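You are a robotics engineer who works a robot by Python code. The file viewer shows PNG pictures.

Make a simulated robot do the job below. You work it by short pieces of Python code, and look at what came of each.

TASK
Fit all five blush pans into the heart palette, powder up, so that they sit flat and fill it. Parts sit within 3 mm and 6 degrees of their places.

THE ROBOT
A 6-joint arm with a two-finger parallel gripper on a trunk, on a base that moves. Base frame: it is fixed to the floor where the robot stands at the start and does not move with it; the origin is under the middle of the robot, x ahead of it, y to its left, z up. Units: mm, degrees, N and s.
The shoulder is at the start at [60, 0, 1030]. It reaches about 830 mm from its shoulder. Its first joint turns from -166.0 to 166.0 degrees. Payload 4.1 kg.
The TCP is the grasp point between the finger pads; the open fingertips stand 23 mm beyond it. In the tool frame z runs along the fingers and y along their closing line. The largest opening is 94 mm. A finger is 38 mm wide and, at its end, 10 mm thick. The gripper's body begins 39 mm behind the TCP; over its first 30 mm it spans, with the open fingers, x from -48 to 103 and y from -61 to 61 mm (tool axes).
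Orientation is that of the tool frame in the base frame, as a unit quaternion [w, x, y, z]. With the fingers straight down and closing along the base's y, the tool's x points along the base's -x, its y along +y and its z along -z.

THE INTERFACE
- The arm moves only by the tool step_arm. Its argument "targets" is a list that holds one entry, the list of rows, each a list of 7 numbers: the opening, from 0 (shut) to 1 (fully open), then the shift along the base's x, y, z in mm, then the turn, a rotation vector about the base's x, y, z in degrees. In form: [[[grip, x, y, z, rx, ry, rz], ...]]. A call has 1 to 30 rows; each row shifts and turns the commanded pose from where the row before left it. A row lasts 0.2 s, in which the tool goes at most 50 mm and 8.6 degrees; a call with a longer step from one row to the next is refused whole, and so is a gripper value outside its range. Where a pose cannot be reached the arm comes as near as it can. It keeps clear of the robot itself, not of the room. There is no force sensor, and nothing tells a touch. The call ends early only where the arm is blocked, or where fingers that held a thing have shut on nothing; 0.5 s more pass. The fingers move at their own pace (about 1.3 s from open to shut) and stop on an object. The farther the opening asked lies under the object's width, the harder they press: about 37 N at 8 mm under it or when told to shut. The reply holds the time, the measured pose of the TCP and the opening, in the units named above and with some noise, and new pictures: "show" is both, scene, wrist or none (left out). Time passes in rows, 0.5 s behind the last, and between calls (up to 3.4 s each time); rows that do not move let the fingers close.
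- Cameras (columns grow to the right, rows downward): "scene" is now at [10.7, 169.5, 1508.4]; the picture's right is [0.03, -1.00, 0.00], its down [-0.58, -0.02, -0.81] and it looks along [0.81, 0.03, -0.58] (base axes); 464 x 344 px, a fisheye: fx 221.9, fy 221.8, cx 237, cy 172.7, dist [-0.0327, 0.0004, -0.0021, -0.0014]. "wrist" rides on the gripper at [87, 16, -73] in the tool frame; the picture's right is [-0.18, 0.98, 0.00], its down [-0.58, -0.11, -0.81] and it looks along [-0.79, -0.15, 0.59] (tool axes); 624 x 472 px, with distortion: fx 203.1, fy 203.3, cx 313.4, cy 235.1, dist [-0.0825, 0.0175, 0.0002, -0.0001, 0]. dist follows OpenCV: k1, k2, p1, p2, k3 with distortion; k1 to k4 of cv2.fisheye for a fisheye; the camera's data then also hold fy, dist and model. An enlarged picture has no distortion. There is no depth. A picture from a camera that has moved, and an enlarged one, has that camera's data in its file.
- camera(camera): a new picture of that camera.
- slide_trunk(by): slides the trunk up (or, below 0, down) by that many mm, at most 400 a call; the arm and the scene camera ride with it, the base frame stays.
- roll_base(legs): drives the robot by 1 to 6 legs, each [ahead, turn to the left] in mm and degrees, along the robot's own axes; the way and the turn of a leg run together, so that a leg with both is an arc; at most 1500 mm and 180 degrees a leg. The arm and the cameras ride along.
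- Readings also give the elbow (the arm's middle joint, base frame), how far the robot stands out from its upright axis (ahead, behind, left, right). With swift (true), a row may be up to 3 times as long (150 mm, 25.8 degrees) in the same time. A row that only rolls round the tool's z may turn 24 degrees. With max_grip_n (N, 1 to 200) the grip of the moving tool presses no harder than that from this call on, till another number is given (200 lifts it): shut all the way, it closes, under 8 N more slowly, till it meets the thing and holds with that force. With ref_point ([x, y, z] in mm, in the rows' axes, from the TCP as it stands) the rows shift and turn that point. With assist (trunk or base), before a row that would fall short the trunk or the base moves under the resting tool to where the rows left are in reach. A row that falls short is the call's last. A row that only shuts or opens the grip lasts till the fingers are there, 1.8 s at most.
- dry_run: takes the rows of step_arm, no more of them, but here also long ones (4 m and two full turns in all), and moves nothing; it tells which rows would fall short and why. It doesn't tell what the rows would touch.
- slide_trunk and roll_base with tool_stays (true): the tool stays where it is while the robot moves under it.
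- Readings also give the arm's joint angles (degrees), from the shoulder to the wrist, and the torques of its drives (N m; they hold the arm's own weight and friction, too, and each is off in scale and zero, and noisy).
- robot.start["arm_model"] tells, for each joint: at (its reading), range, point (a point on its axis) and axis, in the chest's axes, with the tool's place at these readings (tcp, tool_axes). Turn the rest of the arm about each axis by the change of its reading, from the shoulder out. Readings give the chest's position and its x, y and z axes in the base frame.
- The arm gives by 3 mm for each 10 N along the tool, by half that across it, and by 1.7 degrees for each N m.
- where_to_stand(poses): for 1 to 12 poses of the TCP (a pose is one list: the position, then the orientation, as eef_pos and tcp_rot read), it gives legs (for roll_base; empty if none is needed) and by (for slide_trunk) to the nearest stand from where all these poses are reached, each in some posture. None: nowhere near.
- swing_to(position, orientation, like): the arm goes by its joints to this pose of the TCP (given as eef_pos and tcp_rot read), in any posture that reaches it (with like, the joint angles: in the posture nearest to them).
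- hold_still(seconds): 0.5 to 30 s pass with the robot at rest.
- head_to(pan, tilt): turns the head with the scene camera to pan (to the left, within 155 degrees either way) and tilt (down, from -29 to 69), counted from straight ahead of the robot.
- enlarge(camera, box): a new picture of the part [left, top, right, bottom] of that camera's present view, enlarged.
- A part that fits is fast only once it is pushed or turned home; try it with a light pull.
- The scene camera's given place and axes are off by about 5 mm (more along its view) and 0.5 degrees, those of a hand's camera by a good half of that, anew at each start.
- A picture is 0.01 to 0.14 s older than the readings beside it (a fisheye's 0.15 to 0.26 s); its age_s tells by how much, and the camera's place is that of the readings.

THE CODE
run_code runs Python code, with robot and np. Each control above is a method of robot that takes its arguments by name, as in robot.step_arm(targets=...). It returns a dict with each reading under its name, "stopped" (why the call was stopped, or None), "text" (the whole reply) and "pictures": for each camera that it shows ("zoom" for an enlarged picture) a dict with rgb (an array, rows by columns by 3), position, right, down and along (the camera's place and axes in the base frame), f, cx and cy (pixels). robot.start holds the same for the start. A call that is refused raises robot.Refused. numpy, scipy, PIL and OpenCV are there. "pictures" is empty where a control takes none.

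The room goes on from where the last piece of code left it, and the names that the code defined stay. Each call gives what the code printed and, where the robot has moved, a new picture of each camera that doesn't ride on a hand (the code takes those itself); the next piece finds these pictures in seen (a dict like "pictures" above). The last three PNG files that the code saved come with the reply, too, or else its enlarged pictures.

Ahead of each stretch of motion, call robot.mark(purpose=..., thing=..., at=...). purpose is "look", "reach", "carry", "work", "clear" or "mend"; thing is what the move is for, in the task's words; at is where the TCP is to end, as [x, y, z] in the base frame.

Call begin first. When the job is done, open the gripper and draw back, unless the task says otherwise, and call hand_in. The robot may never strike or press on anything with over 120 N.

Request:
begin()

```text
The code runs in /workdir/runs/start0.
clock: 0.0
eef_pos: [412.3, -115.5, 1102.4]
tcp_rot: [0.0, -0.001, 1.0, -0.001]
opening: 93.9
joint angles: [17.4, 3.3, 0.0, 104.3, -0.2, 73.0, -17.3]
joint torques: [-0.36, -12.65, -0.36, -8.64, 0.03, 0.07, 0.04]
elbow: [112.5, -18.1, 1337.3]
trunk travel left (down, up): [-460.0, 130.0]
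robot x, y, heading: [-2.3, 0.7, 0.1]
stands out: [460.0, 258.0, 280.0, 268.0]
chest position: [-12.8, 0.2, 1031.8]
chest axes: [[0.9999, -0.0003, 0.0129], [0.0003, 1.0, 0.0], [-0.0129, 0.0, 0.9999]]
head pan, tilt: [2.0, 36.4]
at 0 s; pictures: scene
```

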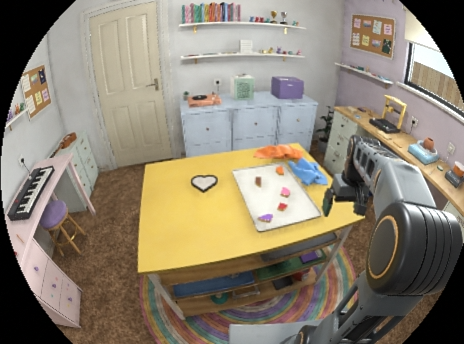

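```python
print(robot.start.keys()); print(robot.start['arm_model'])
from PIL import Image
import cv2
def save(p,n): Image.fromarray(p['rgb'] if isinstance(p,dict) else p).save(n)
print({k:v for k,v in robot.start['pictures']['scene'].items() if k!='rgb'})
z1=robot.enlarge(camera='scene',box=[175,160,235,205])['pictures']['zoom']
z2=robot.enlarge(camera='scene',box=[230,155,330,235])['pictures']['zoom']
w0=robot.camera(camera='wrist')['pictures']['wrist']
for z in (z1,z2,w0): print(z['rgb'].shape,{k:v for k,v in z.items() if k!='rgb'})
save(z1,'a.png');save(z2,'b.png');save(w0,'c.png')
```

```text
dict_keys(['stopped', 'text', 'clock', 'eef_pos', 'tcp_rot', 'opening', 'joint angles', 'joint torques', 'elbow', 'trunk travel left (down, up)', 'robot x, y, heading', 'stands out', 'chest position', 'chest axes', 'head pan, tilt', 'pictures', 'arm_model'])
{'at': [17.37, 3.32, 0.0, 104.34, -0.23, 72.98, -17.3], 'range': [[-164.0, 164.0], [-84.0, 118.0], [0.0, 0.0], [2.0, 147.0], [-164.0, 164.0], [-115.0, 115.0], [-172.0, 172.0]], 'point': [[71.1, 0.0, -164.1], [73.2, 0.0, -3.3], [79.6, -1.6, 90.1], [129.0, -16.2, 305.6], [237.5, -50.2, 306.0], [444.9, -115.3, 233.8], [443.2, -115.3, 163.9]], 'axis': [[-0.0129, 0.0, -0.9999], [0.2985, 0.9544, -0.0038], [0.0, 0.0, 0.0], [0.2985, 0.9544, -0.0038], [0.9055, -0.2844, -0.315], [0.2972, 0.9548, -0.0077], [-0.0246, -0.0004, -0.9997]], 'slides': [False, False, False, False, False, False, False], 'tcp': [440.5, -115.4, 56.9], 'tool_axes': [[-0.9997, -0.0001, 0.0246], [-0.0001, 1.0, -0.0004], [-0.0246, -0.0004, -0.9997]]}
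{'position': array([  10.7,  169.5, 1508.4]), 'right': array([ 3.410e-02, -9.994e-01,  5.000e-04]), 'down': array([-0.5824, -0.0202, -0.8126]), 'along': array([ 0.8122,  0.0274, -0.5828]), 'f': 221.9, 'cx': 237.0, 'cy': 172.7, 'fy': 221.8, 'dist': array([-0.0327,  0.0004, -0.0021, -0.0014]), 'model': 'fisheye', 'age_s': 0.216}
(464, 464, 3) {'position': array([  10.7,  169.5, 1508.4]), 'right': array([ 3.410e-02, -9.994e-01,  5.000e-04]), 'down': array([-0.5824, -0.0202, -0.8126]), 'along': array([ 0.8122,  0.0274, -0.5828]), 'f': 1651.2, 'cx': 479.1, 'cy': 156.0, 'age_s': 0.216}
(464, 464, 3) {'position': array([  10.7,  169.5, 1508.4]), 'right': array([ 3.410e-02, -9.994e-01,  5.000e-04]), 'down': array([-0.5824, -0.0202, -0.8126]), 'along': array([ 0.8122,  0.0274, -0.5828]), 'f': 935.3, 'cx': 30.4, 'cy': 126.6, 'age_s': 0.216}
(472, 624, 3) {'position': array([ 325. ,  -98. , 1175.1]), 'right': array([1.845e-01, 9.828e-01, 1.000e-04]), 'down': array([ 0.5795, -0.1089,  0.8077]), 'along': array([ 0.7937, -0.149 , -0.5897]), 'f': 203.1, 'cx': 313.4, 'cy': 235.1, 'fy': 203.3, 'dist': array([-0.0825,  0.0175,  0.0002, -0.0001,  0.    ]), 'model': 'radial', 'age_s': 0.042}
at 0 s; pictures: a.png, b.png, c.png
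```

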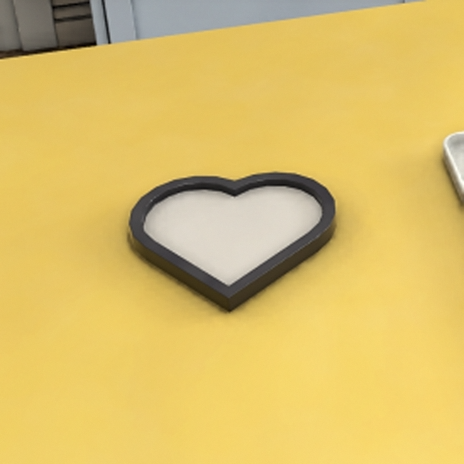

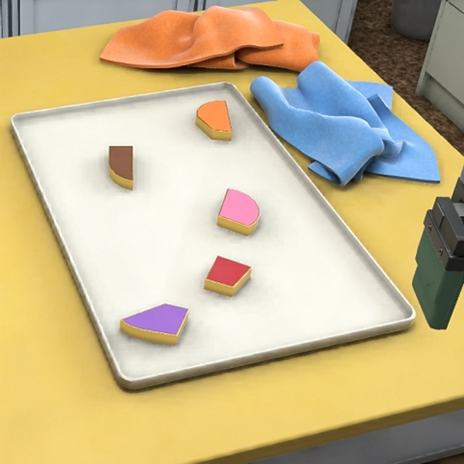

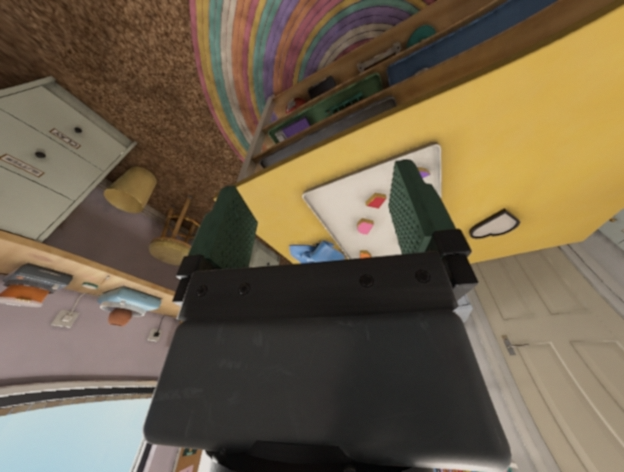

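```python
def zoom(cam,box): return robot.enlarge(camera=cam,box=[float(b) for b in box])['pictures']['zoom']
wz1=zoom('wrist',[295,130,455,270]); wz2=zoom('wrist',[450,180,540,270])
for z in (wz1,wz2): print(z['rgb'].shape,{k:v for k,v in z.items() if k!='rgb'})
save(wz1,'a.png');save(wz2,'b.png')
sz=zoom('scene',[120,130,380,330]); save(sz,'c.png');print({k:v for k,v in sz.items() if k!='rgb'})
```

```text
(471, 624, 3) {'position': array([ 325. ,  -98. , 1175.1]), 'right': array([1.845e-01, 9.828e-01, 1.000e-04]), 'down': array([ 0.5795, -0.1089,  0.8077]), 'along': array([ 0.7937, -0.149 , -0.5897]), 'f': 647.1, 'cx': 102.5, 'cy': 355.2, 'age_s': 0.042}
(471, 624, 3) {'position': array([ 325. ,  -98. , 1175.1]), 'right': array([1.845e-01, 9.828e-01, 1.000e-04]), 'down': array([ 0.5795, -0.1089,  0.8077]), 'along': array([ 0.7937, -0.149 , -0.5897]), 'f': 972.1, 'cx': -621.6, 'cy': 288.9, 'age_s': 0.042}
{'position': array([  10.7,  169.5, 1508.4]), 'right': array([ 3.410e-02, -9.994e-01,  5.000e-04]), 'down': array([-0.5824, -0.0202, -0.8126]), 'along': array([ 0.8122,  0.0274, -0.5828]), 'f': 257.9, 'cx': 197.7, 'cy': 115.4, 'age_s': 0.216}
at 0 s; pictures: a.png, b.png, c.png
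```

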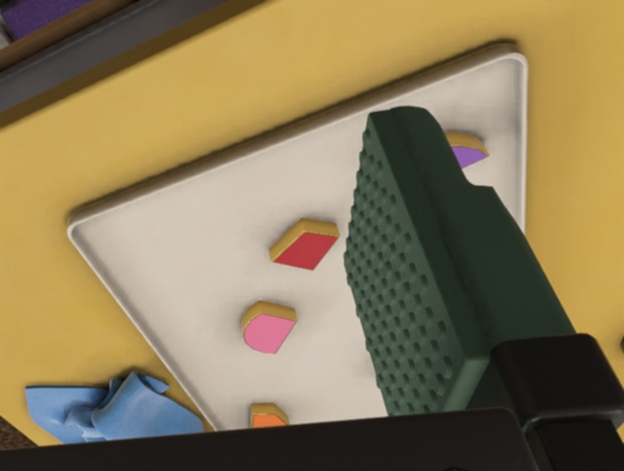

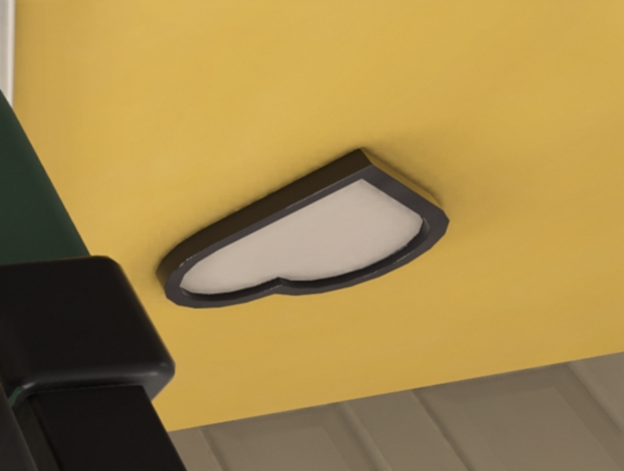

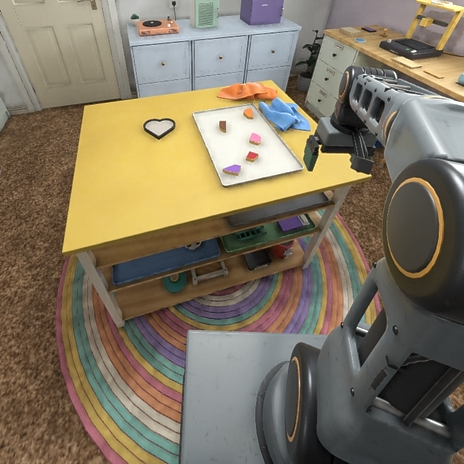

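```python
def ray(p,uv):
    uv=np.atleast_2d(np.array(uv,float))
    if 'dist' in p:
        K=np.array([[p['f'],0,p['cx']],[0,p['fy'],p['cy']],[0,0,1]])
        if p['model']=='fisheye': n=cv2.fisheye.undistortPoints(uv[:,None],K,np.array(p['dist']))[:,0]
        else: n=cv2.undistortPoints(uv[:,None],K,np.array(p['dist']))[:,0]
    else: n=(uv-[p['cx'],p['cy']])/p['f']
    d=n[:,:1]*p['right']+n[:,1:]*p['down']+p['along']
    return d/np.linalg.norm(d,axis=1,keepdims=True)
def onz(p,uv,z):
    d=ray(p,uv); return p['position']+d*((z-p['position'][2])/d[:,2:])
def proj(p,X):
    X=np.atleast_2d(X)-p['position']
    c=np.stack([X@p['right'],X@p['down'],X@p['along']],1)
    if 'dist' in p:
        K=np.array([[p['f'],0,p['cx']],[0,p['fy'],p['cy']],[0,0,1]])
        if p['model']=='fisheye': return cv2.fisheye.projectPoints(c[:,None],np.zeros(3),np.zeros(3),K,np.array(p['dist']))[0][:,0]
        return cv2.projectPoints(c[:,None],np.zeros(3),np.zeros(3),K,np.array(p['dist']))[0][:,0]
    return c[:,:2]/c[:,2:]*p['f']+[p['cx'],p['cy']]
def tri(obs):
    A=np.zeros((3,3));b=np.zeros(3)
    for p,uv in obs:
        d=ray(p,uv)[0];M=np.eye(3)-np.outer(d,d);A+=M;b+=M@p['position']
    X=np.linalg.solve(A,b)
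    return X,[np.linalg.norm(np.cross(X-p['position'],ray(p,uv)[0])) for p,uv in obs]
np.set_printoptions(precision=2,suppress=True,linewidth=150)
print(tri([(z1,(229,296)),(wz2,(371,164))]))
print(tri([(z1,(229,311)),(wz2,(361,148))]))
print(tri([(z2,(232,287)),(wz1,(304,232))]))
print(tri([(z2,(206,279)),(wz1,(338,237))]))
print(tri([(z2,(252,267)),(wz1,(271,261))]))
print(tri([(z2,(217,256)),(wz1,(313,270))]))
print(tri([(z2,(413,316)),(wz1,(69,230))]))
```

```text
(array([805.32, 356.85, 816.29]), [np.float64(6.505853528377646), np.float64(6.505853528377703)])
(array([804.36, 357.6 , 804.91]), [np.float64(6.1595329807165164), np.float64(6.159532980716424)])
(array([688.13, -11.94, 819.71]), [np.float64(6.369636887123771), np.float64(6.369636887123904)])
(array([697.7 ,  13.33, 820.35]), [np.float64(6.553991500217968), np.float64(6.55399150021815)])
(array([715.34, -35.88, 820.66]), [np.float64(7.363686680367297), np.float64(7.363686680367018)])
(array([733.86,  -2.28, 818.25]), [np.float64(6.865521856921485), np.float64(6.865521856921444)])
(array([ 650.56, -182.42,  823.68]), [np.float64(6.7249974143195095), np.float64(6.724997414319608)])
at 0 s; pictures: none, as the robot has not moved
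```

```python
def topdown(p,z,x0,x1,y0,y1,s):
    # image: up = +x, right = -y
    xs=np.arange(x1,x0,-1/s); ys=np.arange(y1,y0,-1/s)
    X,Y=np.meshgrid(xs,ys,indexing='ij')
    P=np.stack([X.ravel(),Y.ravel(),np.full(X.size,z)],1)
    uv=proj(p,P).reshape(X.shape+(2,)).astype(np.float32)
    return cv2.remap(p['rgb'],uv[...,0],uv[...,1],cv2.INTER_CUBIC)
print(onz(sz,[(63,251),(371,175),(84,105),(272,81)],803))
print(onz(sz,[(123,326),(305,267)],0))
print(onz(z2,[(155,320),(228,271),(239,207),(122,162),(214,115)],820))
print(onz(z1,[(232,232)],815))
save(topdown(sz,803,300,1300,-600,900,0.6),'a.png')
save(topdown(z2,820,550,1100,-250,250,2),'b.png')
save(topdown(z1,816,770,1000,250,480,3),'c.png')
```

```text
[[ 351.54  545.66  803.  ]
 [ 652.24 -424.7   803.  ]
 [1062.74  770.51  803.  ]
 [1348.88 -213.98  803.  ]]
[[ 406.08  532.99    0.  ]
 [ 699.33 -399.96    0.  ]]
[[ 649.18   68.71  820.  ]
 [ 719.84  -12.15  820.  ]
 [ 822.74  -38.57  820.  ]
 [ 901.06   89.56  820.  ]
 [1003.85  -33.11  820.  ]]
[[882.98 366.28 815.  ]]
at 0 s; pictures: a.png, b.png, c.png
```

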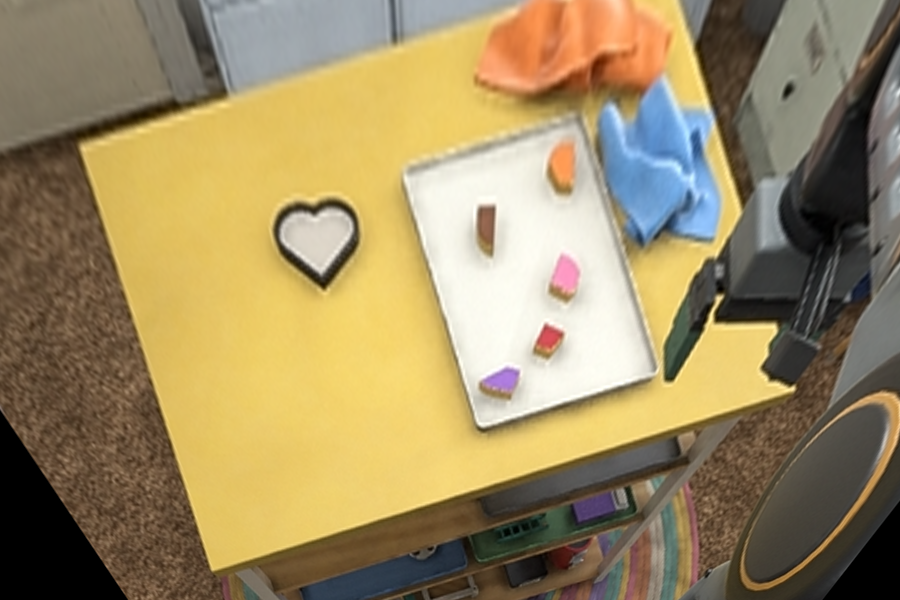

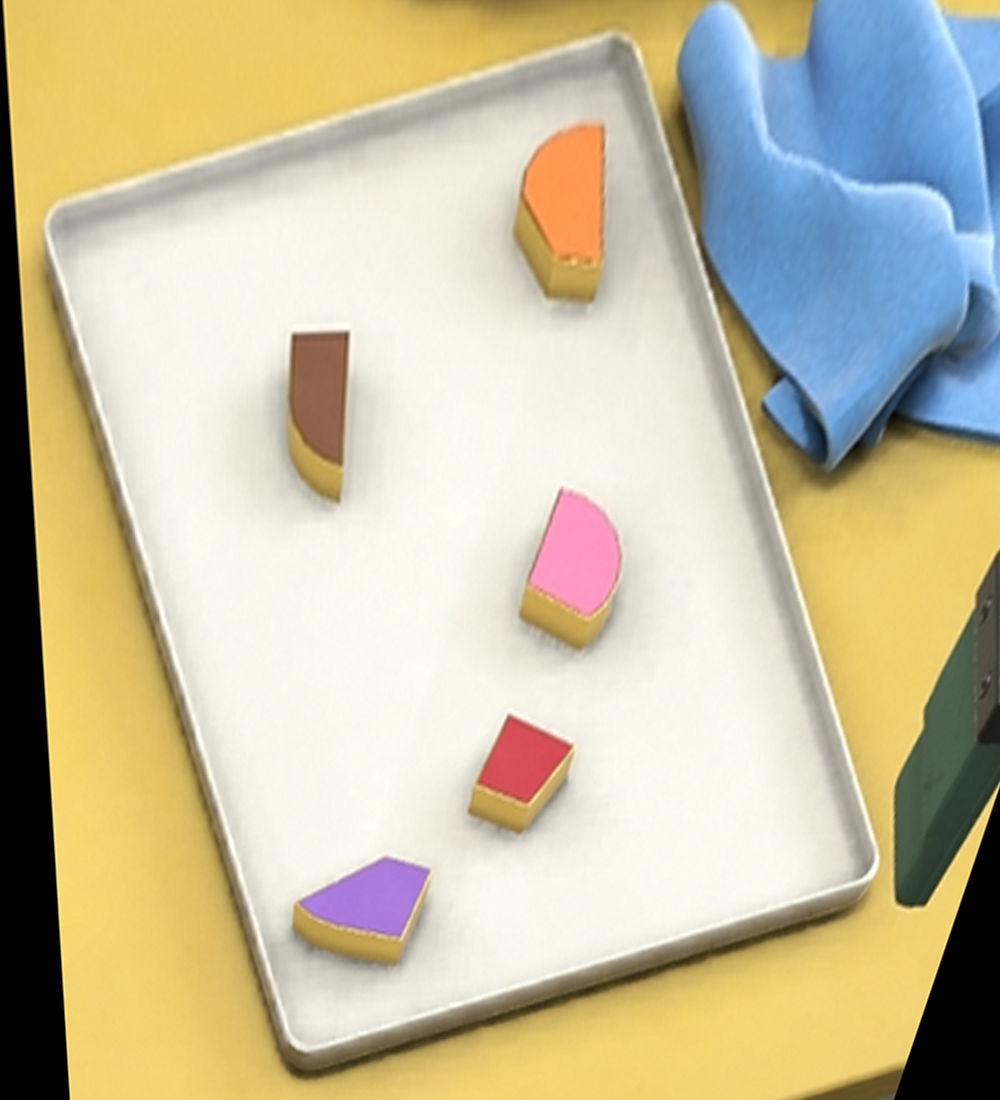

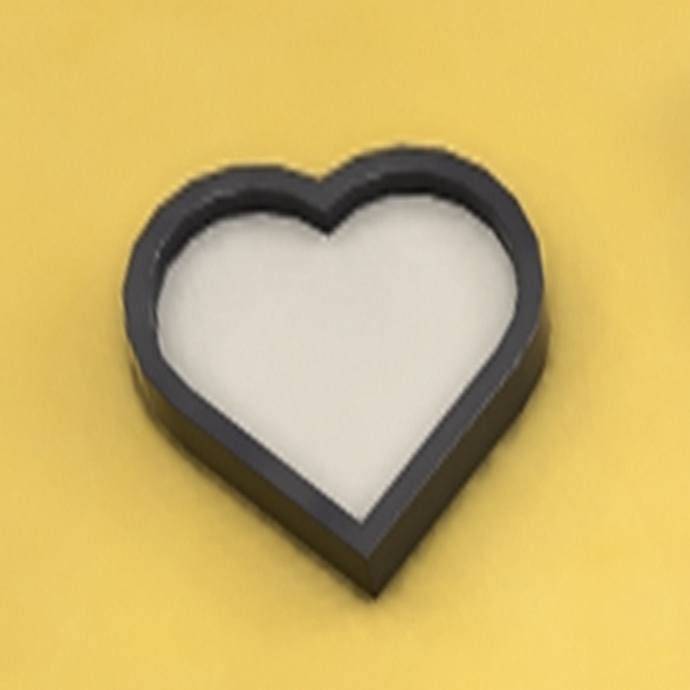

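```python
from scipy.spatial.transform import Rotation as Rot
R0=np.array([[-1,0,0],[0,1,0],[0,0,-1.]])
def Rz(a): return Rot.from_euler('z',a,degrees=True).as_matrix()
def quat(R): 
    q=Rot.from_matrix(R).as_quat(); return [float(q[3]),float(q[0]),float(q[1]),float(q[2])]
def mat(q): return Rot.from_quat([q[1],q[2],q[3],q[0]]).as_matrix()
P0=dict(purple=(649,69),red=(720,-12),pink=(823,-39),brown=(901,90),orange=(1004,-33),pal=(883,366))
poses=[[x,y,840]+quat(Rz(17)@R0) for x,y in P0.values()]
print(robot.where_to_stand(poses=poses)['text'])
poses2=poses+[[920,390,880]+quat(Rz(17)@R0),[1004,-33,900]+quat(Rz(17)@R0)]
print(robot.where_to_stand(poses=poses2)['text'])
for z in (200,250,300,350,400,450): print(z,onz(sz,[(188,330),(325,335),(180,463)],z))
Z0={}
sc=robot.start['pictures']['scene']
for k,(x,y) in P0.items():
    u,v=proj(sc,[x,y,815])[0]; h=20 if k=='pal' else 12
    Z0[k]=zoom('scene',[u-h,v-h,u+h,v+h]); print(k,Z0[k]['f'])
ks=list(P0)
save(np.vstack([np.hstack([Z0[k]['rgb'] for k in ks[:3]]),np.hstack([Z0[k]['rgb'] for k in ks[3:]])]),'a.png')
```

```text
legs: None
by: None
legs: None
by: None
200 [[ 349.81  219.57  200.  ]
 [ 352.69 -326.47  200.  ]
 [  30.11  223.12  200.  ]]
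250 [[ 336.85  217.66  250.  ]
 [ 339.62 -307.51  250.  ]
 [  29.37  221.07  250.  ]]
300 [[ 323.89  215.74  300.  ]
 [ 326.55 -288.56  300.  ]
 [  28.63  219.02  300.  ]]
350 [[ 310.93  213.83  350.  ]
 [ 313.48 -269.61  350.  ]
 [  27.89  216.97  350.  ]]
400 [[ 297.97  211.92  400.  ]
 [ 300.41 -250.65  400.  ]
 [  27.14  214.92  400.  ]]
450 [[ 285.01  210.    450.  ]
 [ 287.34 -231.7   450.  ]
 [  26.4   212.87  450.  ]]
purple 1730.9
red 1730.9
pink 1730.9
brown 1730.9
orange 1730.9
pal 1730.9
at 0 s; pictures: scene, a.png
```

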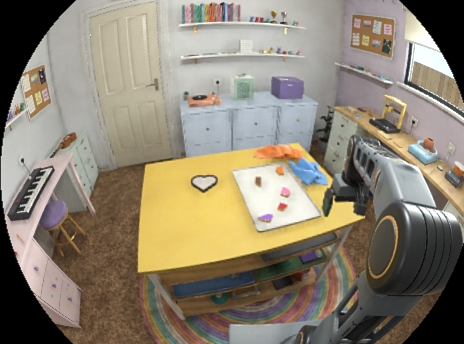

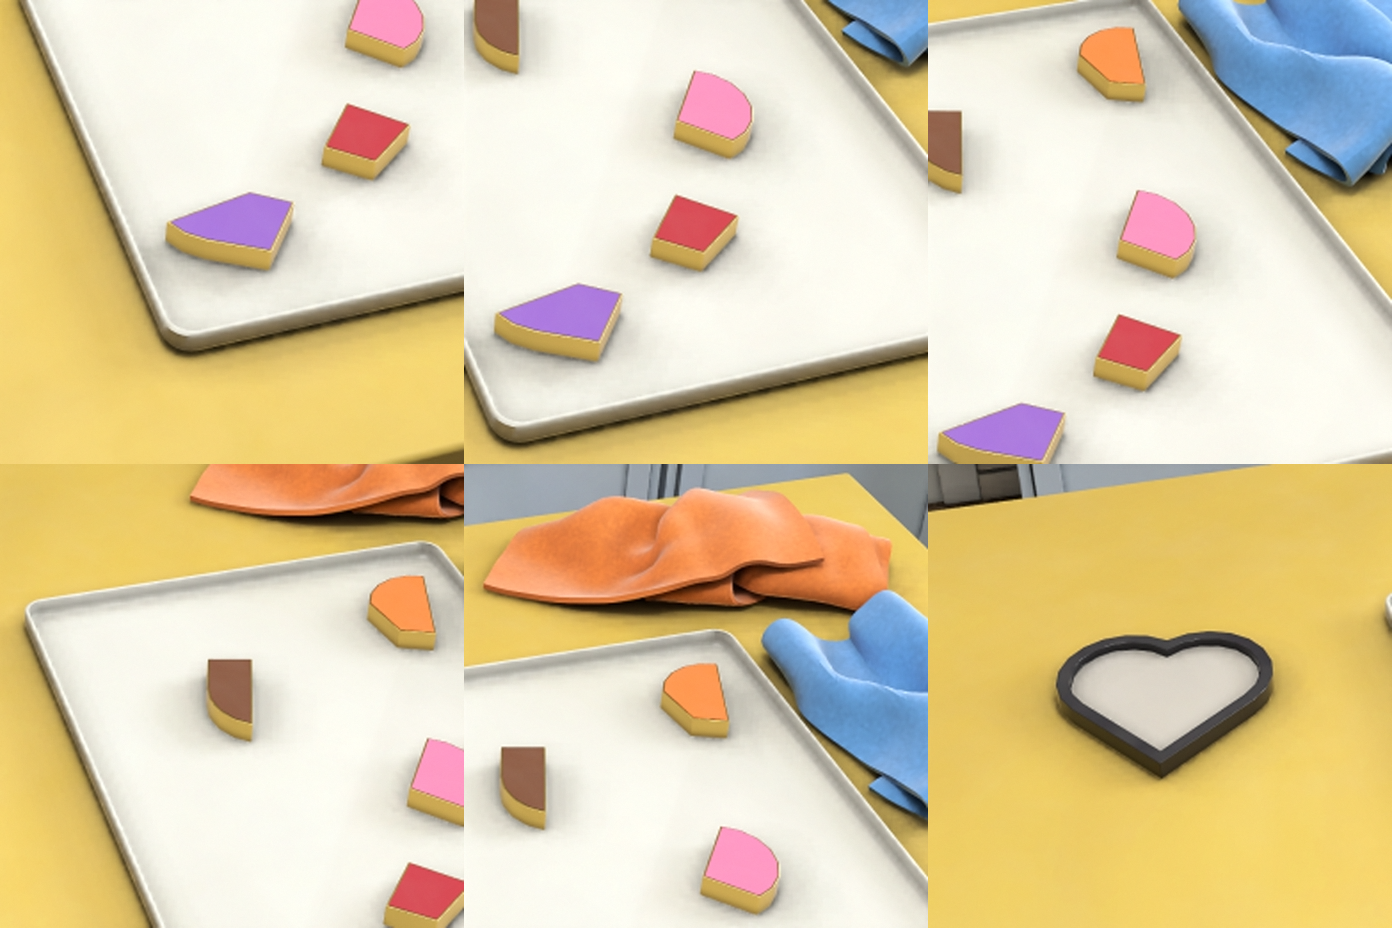

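```python
for k,(x,y) in P0.items():
    r=robot.where_to_stand(poses=[[x,y,838]+quat(Rz(17)@R0)]); print(k,r['legs'],r['by'])
for k,(x,y) in P0.items():
    if k=='pal':continue
    r=robot.where_to_stand(poses=[[x,y,838]+quat(Rz(17)@R0),[883,366,838]+quat(Rz(17)@R0)]); print(k,'+pal',r['legs'],r['by'])
for x in (600,650,680,700,720,750):
    r=robot.dry_run(targets=[[[1,x-412,115,838-1102,0,0,0]]]); print(x,r['text'])
```

```text
purple [[75.0, 0.0]] 0.0
red [[150.0, 0.0]] 0.0
pink [[0.0, -18.4], [237.2, 0.0], [0.0, 18.4]] 0.0
brown [[0.0, -26.6], [335.4, 0.0], [0.0, 41.6]] 0.0
orange [[0.0, -31.6], [1144.8, 0.0], [0.0, 46.6]] 0.0
pal None None
purple +pal None None
red +pal None None
pink +pal None None
brown +pal None None
orange +pal None None
600 every row is in reach
650 every row is in reach
680 every row is in reach
700 every row is in reach
720 would fall short: row 1 (row 1: the arm is stretched; short by 11.0 mm and 0.0 degrees; no clear posture reaches the last pose from here; it does with the base 100.0 mm ahead and 0.0 to the left; it does with the tool turned by [21.0, -21.0, 0.0] degrees about the base axes; with assist the robot looks for a place from which the rows are in reach)
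750 would fall short: row 1 (row 1: the arm is stretched; short by 51.0 mm and 0.0 degrees; no clear posture reaches the last pose from here; it does with the base 100.0 mm ahead and 0.0 to the left; it does with the tool turned by [0.0, -30.0, 0.0] degrees about the base axes; with assist the robot looks for a place from which the rows are in reach)
at 0 s; pictures: scene
```

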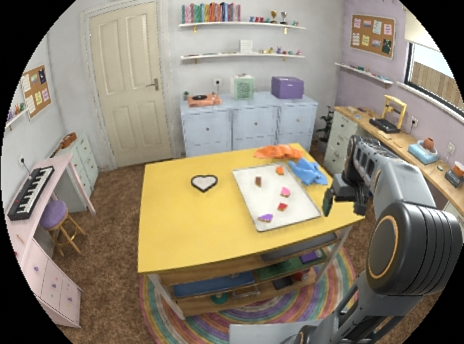

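```python
S=6
T0={}
for k,(x,y) in P0.items():
    h=80 if k=='pal' else 50
    T0[k]=topdown(Z0[k],816 if k=='pal' else 820,x-h,x+h,y-h,y+h,S)[:2*h*S,:2*h*S]
save(np.vstack([np.hstack([T0[k] for k in ks[:3]]),np.hstack([T0[k] for k in ks[3:5]]+[T0['red']*0])]),'a.png')
save(T0['pal'],'b.png')
u1=zoom('scene',[135,225,255,335]);u2=zoom('scene',[245,205,365,325]); u3=zoom('wrist',[230,0,480,190])
save(np.hstack([u1['rgb'],u2['rgb'],u3['rgb'][:464]]),'c.png')
```

```text
at 0 s; pictures: a.png, b.png, c.png
```

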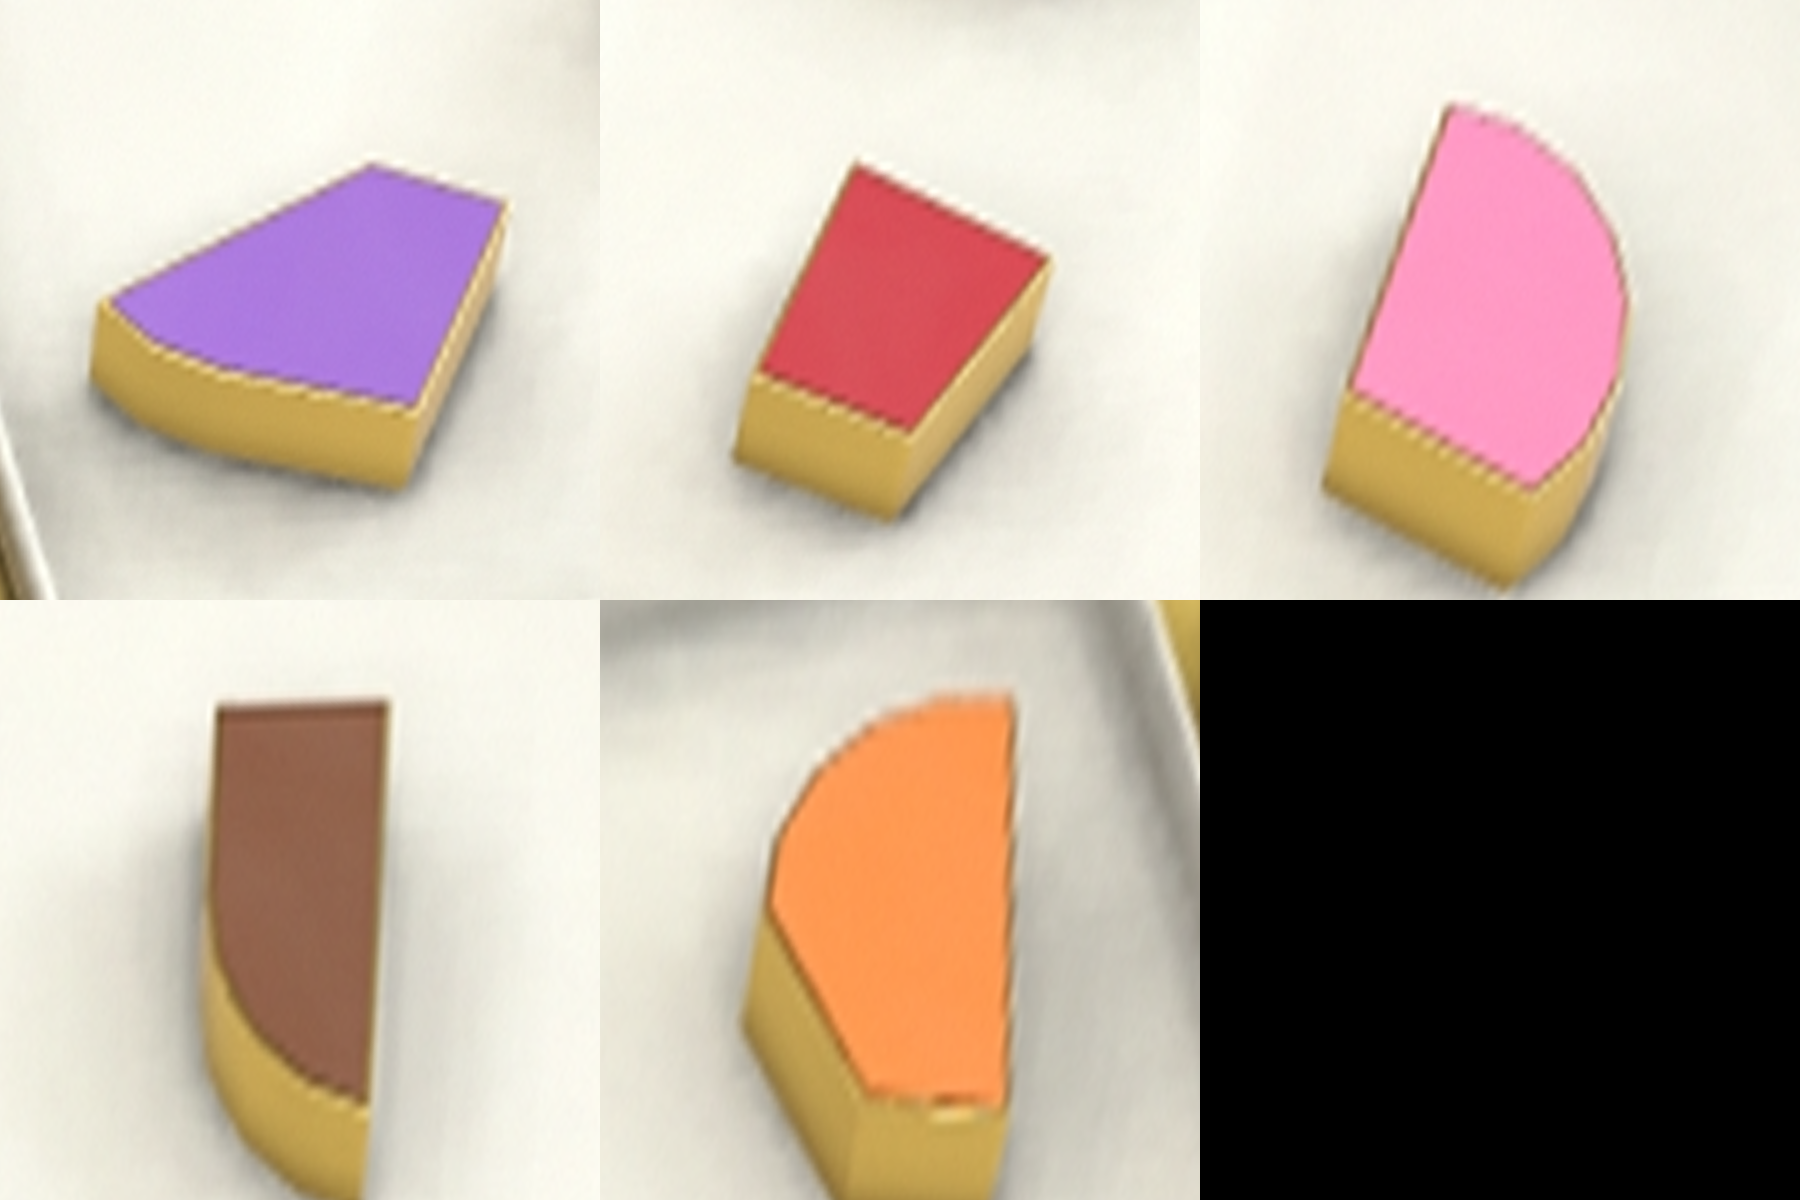

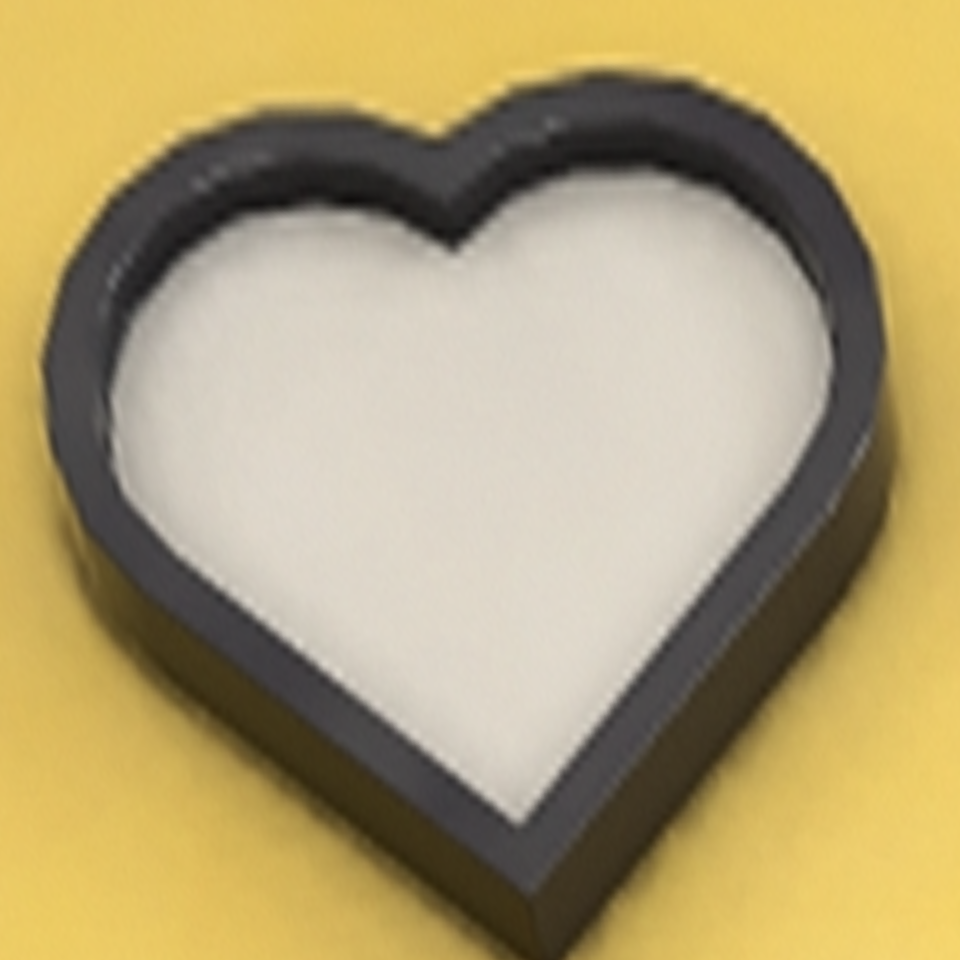

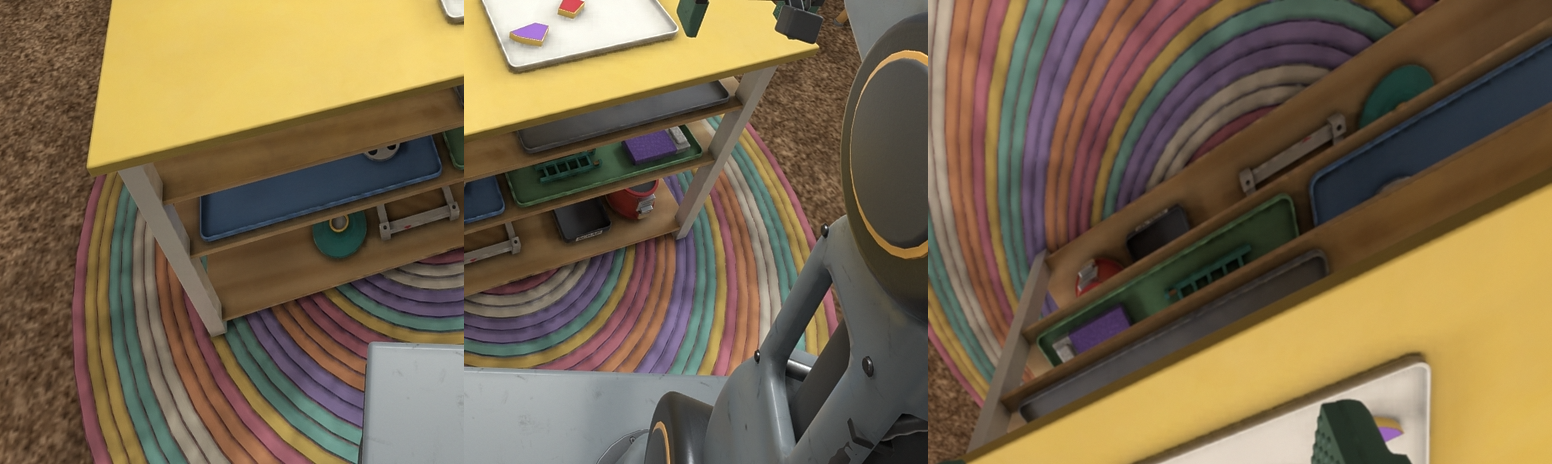

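```python
th=np.radians(17.2); U=np.array([np.cos(th),np.sin(th),0]); V=np.array([-np.sin(th),np.cos(th),0])
def endpose(legs,x=-2.3,y=0.7,h=0.1):
    for a,t in legs:
        if abs(t)<1e-6: x+=a*np.cos(np.radians(h)); y+=a*np.sin(np.radians(h))
        else:
            r=a/np.radians(t); x+=r*(np.sin(np.radians(h+t))-np.sin(np.radians(h))); y-=r*(np.cos(np.radians(h+t))-np.cos(np.radians(h)))
        h+=t
    return x,y,h
for u in (900,930,950):
  for v in (-250,-100,50):
    X=u*U+v*V
    r=robot.where_to_stand(poses=[[X[0],X[1],838]+quat(Rz(17)@R0)])
    if r['legs'] is None: print(u,v,None); continue
    x,y,h=endpose(r['legs']); print(u,v,'-> u,v,h',round(x*U[0]+y*U[1]),round(x*V[0]+y*V[1]),round(h),r['by'])
f1=zoom('scene',[315,170,375,225]); f2=zoom('wrist',[165,170,285,300]); f3=zoom('wrist',[370,145,490,275])
save(cv2.resize(f1['rgb'],None,fx=2,fy=2,interpolation=cv2.INTER_CUBIC),'a.png'); save(np.hstack([f2['rgb'],f3['rgb']]),'b.png')
save(cv2.resize(np.hstack([u1['rgb'],u2['rgb']]),None,fx=2,fy=2,interpolation=cv2.INTER_CUBIC),'c.png')
```

```text
900 -250 -> u,v,h 240 -230 15 0.0
900 -100 -> u,v,h 235 7 15 0.0
900 50 -> u,v,h 235 7 15 0.0
930 -250 None
930 -100 None
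930 50 None
950 -250 None
950 -100 None
950 50 None
at 0 s; pictures: scene, a.png, b.png, c.png
```

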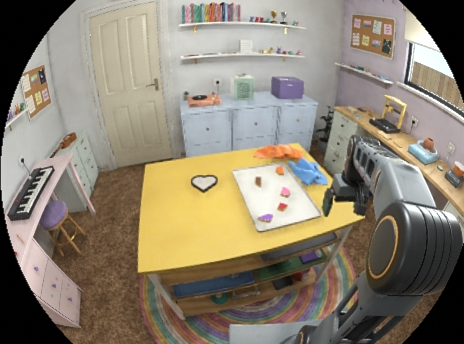

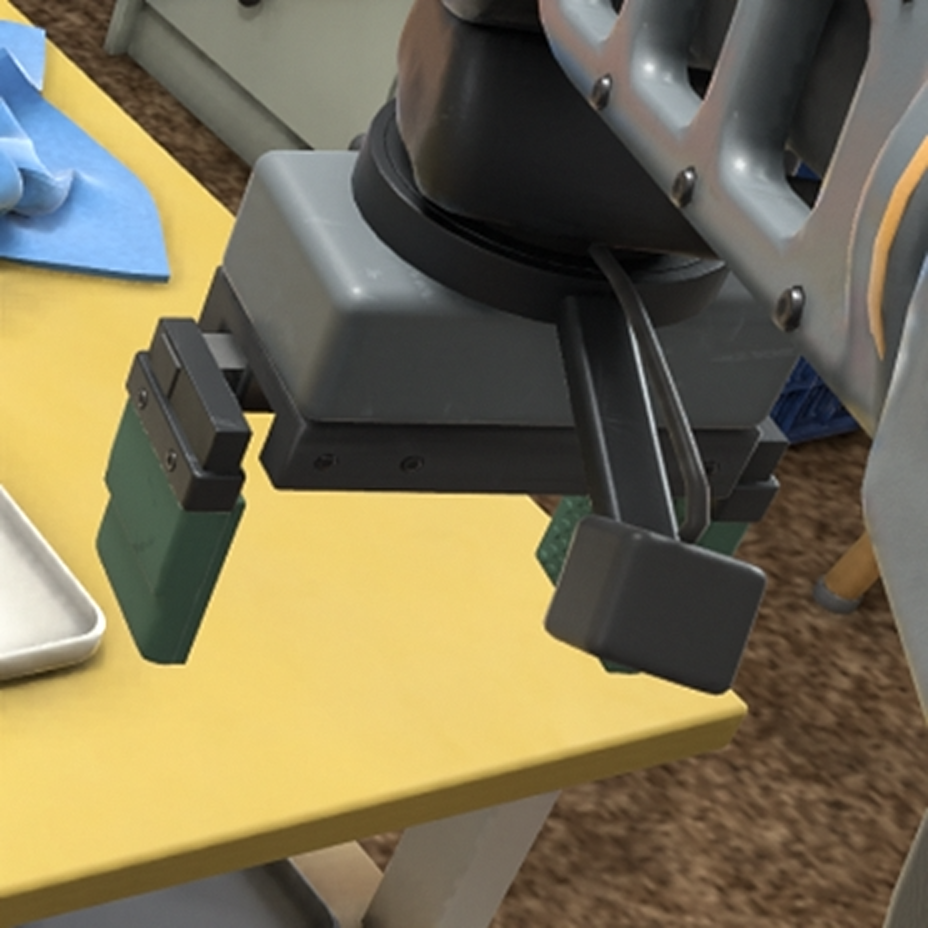

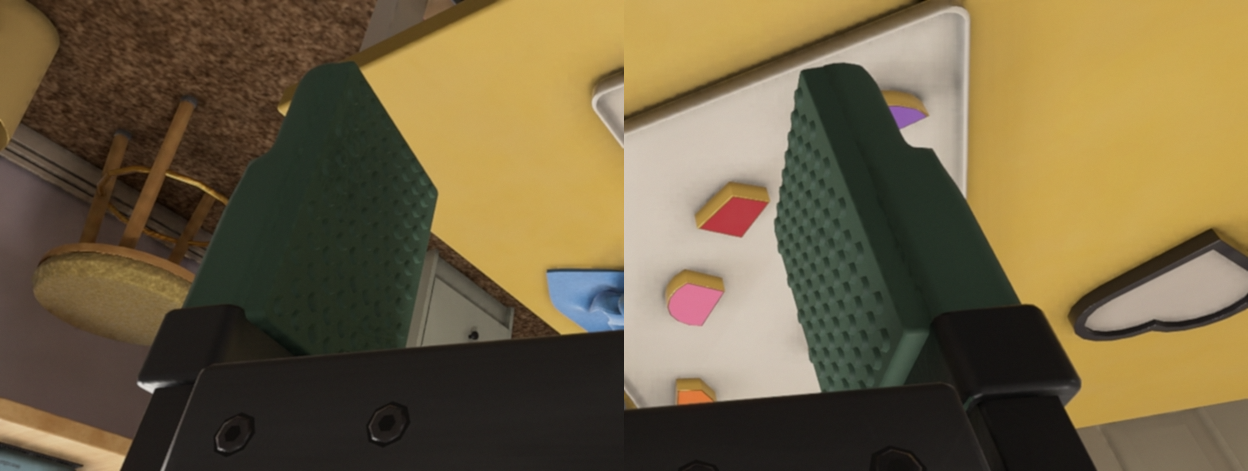

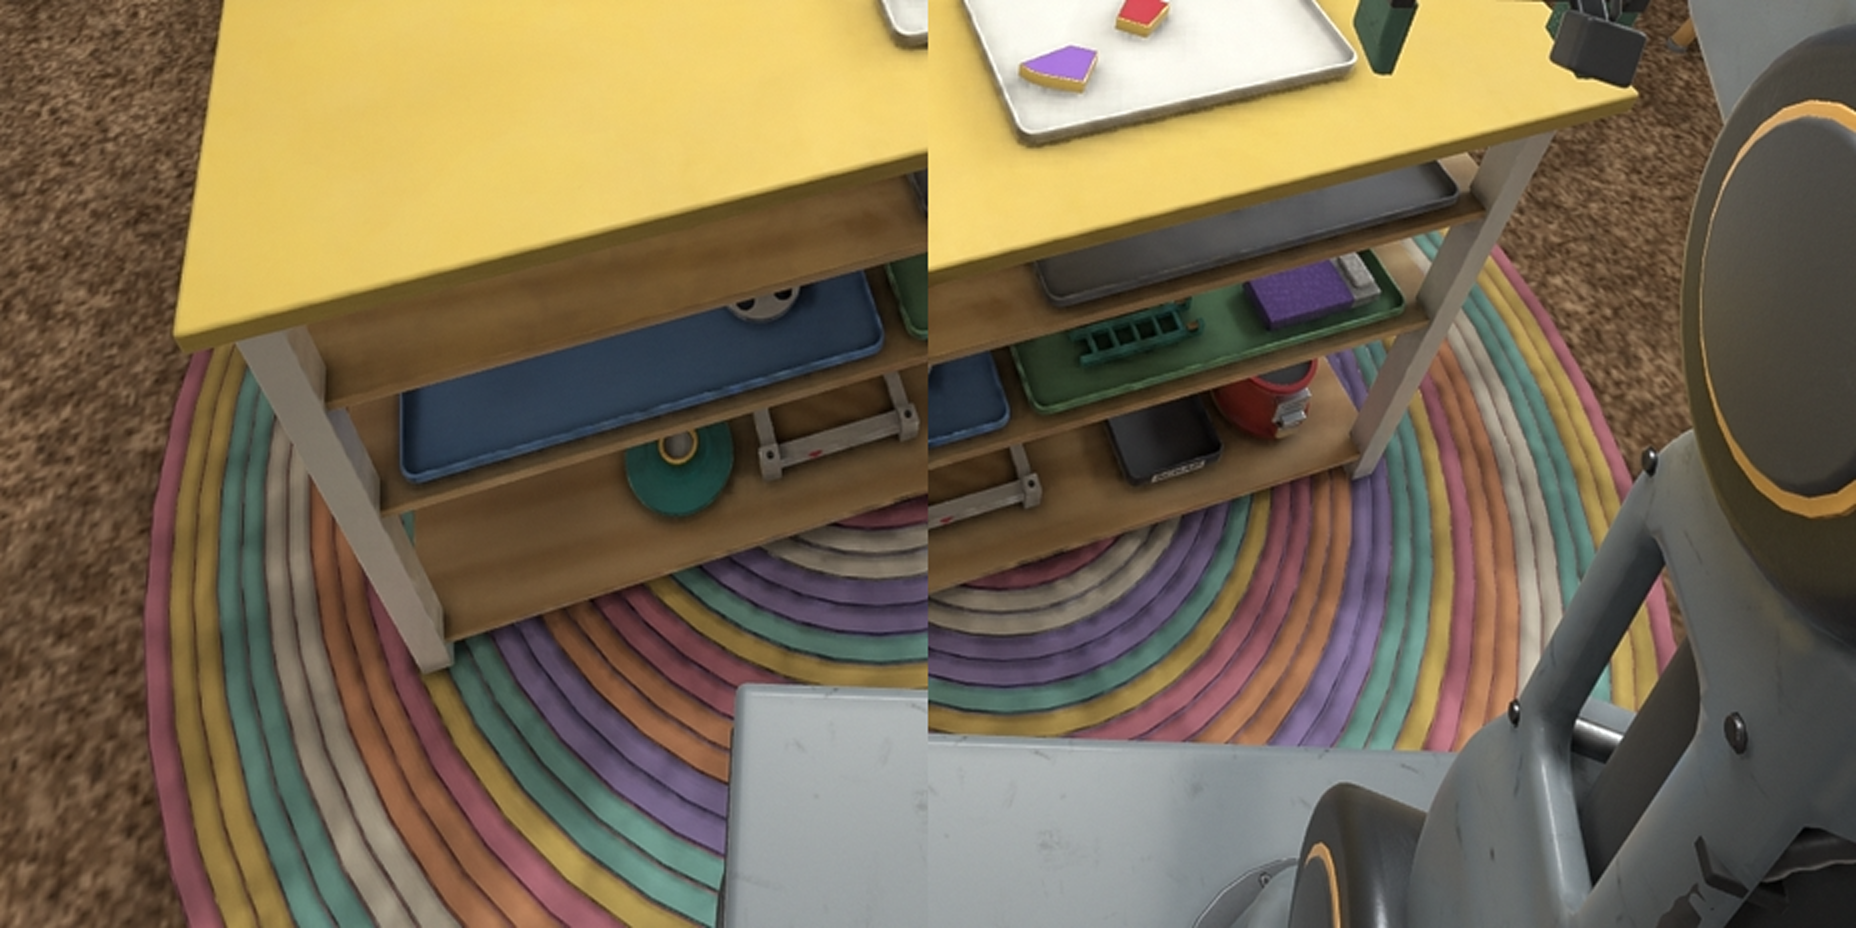

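```python
p0=np.array(robot.start['eef_pos'])
def dr(P):
    rows=[];c=p0.copy()
    for X in P: rows.append([1]+list(map(float,np.array(X)-c))+[0,0,0]); c=np.array(X,float)
    return robot.dry_run(targets=[rows])['text']
for x in (250,300,330,360,400):
    print(x,dr([(400,0,700),(x,0,600)]+[(x,0,z) for z in range(560,220,-20)])[:420])
print(onz(u1,[(421/2,672/2),(452/2,666/2)],0)@np.array([U,V]).T,onz(u2,[((1352-928)/2,478/2),((1370-928)/2,474/2)],0)@np.array([U,V]).T)
print(onz(u1,[(174/2,335/2),(927/2,150/2)],803)@np.array([U,V]).T,onz(u2,[(0,268/2),((1637-928)/2,95/2)],803)@np.array([U,V]).T)
for z in (250,300,350,400,450,500): print(z,onz(u1,[(737/2,684/2),(926/2,688/2)],z)[:,:2].ravel())
```

```text
250 would fall short: row 15, 16, 17, 18, 19 (row 15: joint 2 at its end (1 is at the shoulder); short by 21.0 mm and 0.0 degrees; no clear posture reaches the last pose from here; it does with the base -100.0 mm ahead and 0.0 to the left and the trunk moved by -150.0; with assist the robot looks for a place from which the rows are in reach)
300 would fall short: row 15, 16, 17, 18, 19 (row 15: joint 2 at its end (1 is at the shoulder); short by 15.0 mm and 0.0 degrees; the last pose is in reach with the trunk moved by -100.0 mm; with assist the robot looks for a place from which the rows are in reach)
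330 would fall short: row 15, 16, 17, 18, 19 (row 15: joint 2 at its end (1 is at the shoulder); short by 15.0 mm and 0.0 degrees; the last pose is in reach with the trunk moved by -100.0 mm; with assist the robot looks for a place from which the rows are in reach)
360 would fall short: row 15, 16, 17, 18, 19 (row 15: joint 2 at its end (1 is at the shoulder); short by 17.0 mm and 0.0 degrees; the last pose is in reach with the trunk moved by -100.0 mm; with assist the robot looks for a place from which the rows are in reach)
400 would fall short: row 14, 15, 16, 17, 18, 19 (row 14: joint 2 at its end (1 is at the shoulder); short by 6.0 mm and 0.0 degrees; the last pose is in reach with the trunk moved by -150.0 mm; with assist the robot looks for a place from which the rows are in reach)
[[547.97 415.92]
 [544.63 384.61]] [[ 545.99 -572.1 ]
 [ 544.08 -598.06]]
[[494.07 419.03]
 [493.17 -61.96]] [[ 494.55   31.3 ]
 [ 492.51 -595.73]]
250 [337.   220.08 339.84  57.38]
300 [324.03 218.07 326.76  61.84]
350 [311.07 216.06 313.68  66.29]
400 [298.1  214.05 300.6   70.75]
450 [285.14 212.04 287.53  75.2 ]
500 [272.17 210.03 274.45  79.65]
at 0 s; pictures: scene
```

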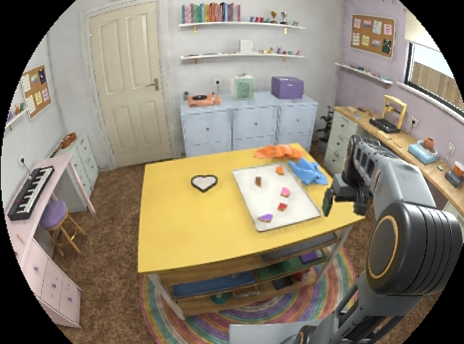

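```python
seenst=set()
for u in (905,912,919,926):
  for v in (-330,-250,-170,-90,-10,70,150):
    X=u*U+v*V
    r=robot.where_to_stand(poses=[[X[0],X[1],845]+quat(Rz(17)@R0)])
    if r['legs'] is None: print(u,v,None); continue
    x,y,h=endpose(r['legs']); print(u,v,'-> u,v,h',round(x*U[0]+y*U[1]),round(x*V[0]+y*V[1]),round(h),r['by'])
```

```text
905 -330 -> u,v,h 240 -230 15 0.0
905 -250 -> u,v,h 240 -230 15 0.0
905 -170 -> u,v,h 240 -230 15 0.0
905 -90 -> u,v,h 235 7 15 0.0
905 -10 -> u,v,h 235 7 15 0.0
905 70 -> u,v,h 235 7 15 0.0
905 150 -> u,v,h 836 685 15 0.0
912 -330 -> u,v,h 240 -230 15 0.0
912 -250 -> u,v,h 240 -230 15 0.0
912 -170 -> u,v,h 240 -230 15 0.0
912 -90 None
912 -10 -> u,v,h 235 7 15 0.0
912 70 -> u,v,h 235 7 15 0.0
912 150 -> u,v,h 836 685 15 0.0
919 -330 -> u,v,h 754 -859 15 0.0
919 -250 -> u,v,h 240 -230 15 0.0
919 -170 -> u,v,h 240 -230 15 0.0
919 -90 None
919 -10 None
919 70 None
919 150 -> u,v,h 836 685 15 0.0
926 -330 -> u,v,h 754 -859 15 0.0
926 -250 None
926 -170 None
926 -90 None
926 -10 None
926 70 None
926 150 -> u,v,h 836 685 15 0.0
at 0 s; pictures: scene
```

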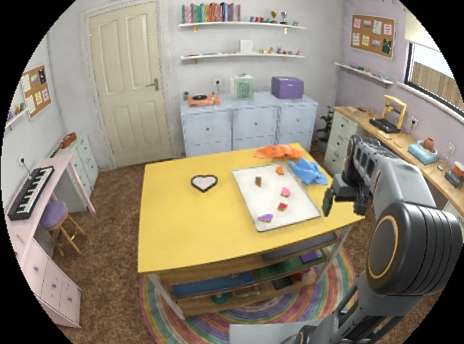

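```python
import re
def last(P):
    t=dr(P); 
    if 'every' in t: return 'ok'
    return t.split('degrees;')[1][:70] if 'degrees;' in t else t[:200]
for z in (240,200,160,120,60):
    for x in (270,300,330,360,400,450,500):
        print(z,x,last([(500,0,600),(x,0,z)]))
```

```text
240 270  no clear posture reaches the last pose from here; it does with the ba
240 300  the last pose is in reach with the trunk moved by -100.0 mm; with ass
240 330  the last pose is in reach with the trunk moved by -100.0 mm; with ass
240 360  the last pose is in reach with the trunk moved by -100.0 mm; with ass
240 400  the last pose is in reach with the trunk moved by -150.0 mm; with ass
240 450  the last pose is in reach with the trunk moved by -200.0 mm; with ass
240 500  the last pose is in reach with the trunk moved by -200.0 mm; with ass
200 270  no clear posture reaches the last pose from here; it does with the ba
200 300  the last pose is in reach with the trunk moved by -150.0 mm; with ass
200 330  the last pose is in reach with the trunk moved by -150.0 mm; with ass
200 360  the last pose is in reach with the trunk moved by -150.0 mm; with ass
200 400  the last pose is in reach with the trunk moved by -200.0 mm; with ass
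200 450  the last pose is in reach with the trunk moved by -200.0 mm; with ass
200 500  the last pose is in reach with the trunk moved by -250.0 mm; with ass
160 270  no clear posture reaches the last pose from here; it does with the ba
160 300  no clear posture reaches the last pose from here; it does with the ba
160 330  no clear posture reaches the last pose from here; it does with the ba
160 360  no clear posture reaches the last pose from here; it does with the ba
160 400  the last pose is in reach with the trunk moved by -200.0 mm; with ass
160 450  the last pose is in reach with the trunk moved by -250.0 mm; with ass
160 500  the last pose is in reach with the trunk moved by -300.0 mm; with ass
120 270  no clear posture reaches the last pose from here; it does with the ba
120 300  no clear posture reaches the last pose from here; it does with the ba
120 330  no clear posture reaches the last pose from here; it does with the ba
120 360  no clear posture reaches the last pose from here; it does with the ba
120 400  the last pose is in reach with the trunk moved by -250.0 mm; with ass
120 450  the last pose is in reach with the trunk moved by -300.0 mm; with ass
120 500  the last pose is in reach with the trunk moved by -350.0 mm; with ass
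60 270  no clear posture reaches the last pose from here; with assist the rob
60 300  no clear posture reaches the last pose from here; it does with the ba
60 330  no clear posture reaches the last pose from here; with assist the rob
60 360  no clear posture reaches the last pose from here; with assist the rob
60 400  the last pose is in reach with the trunk moved by -300.0 mm; with ass
60 450  the last pose is in reach with the trunk moved by -350.0 mm; with ass
60 500  the last pose is in reach with the trunk moved by -400.0 mm; with ass
at 0 s; pictures: scene
```

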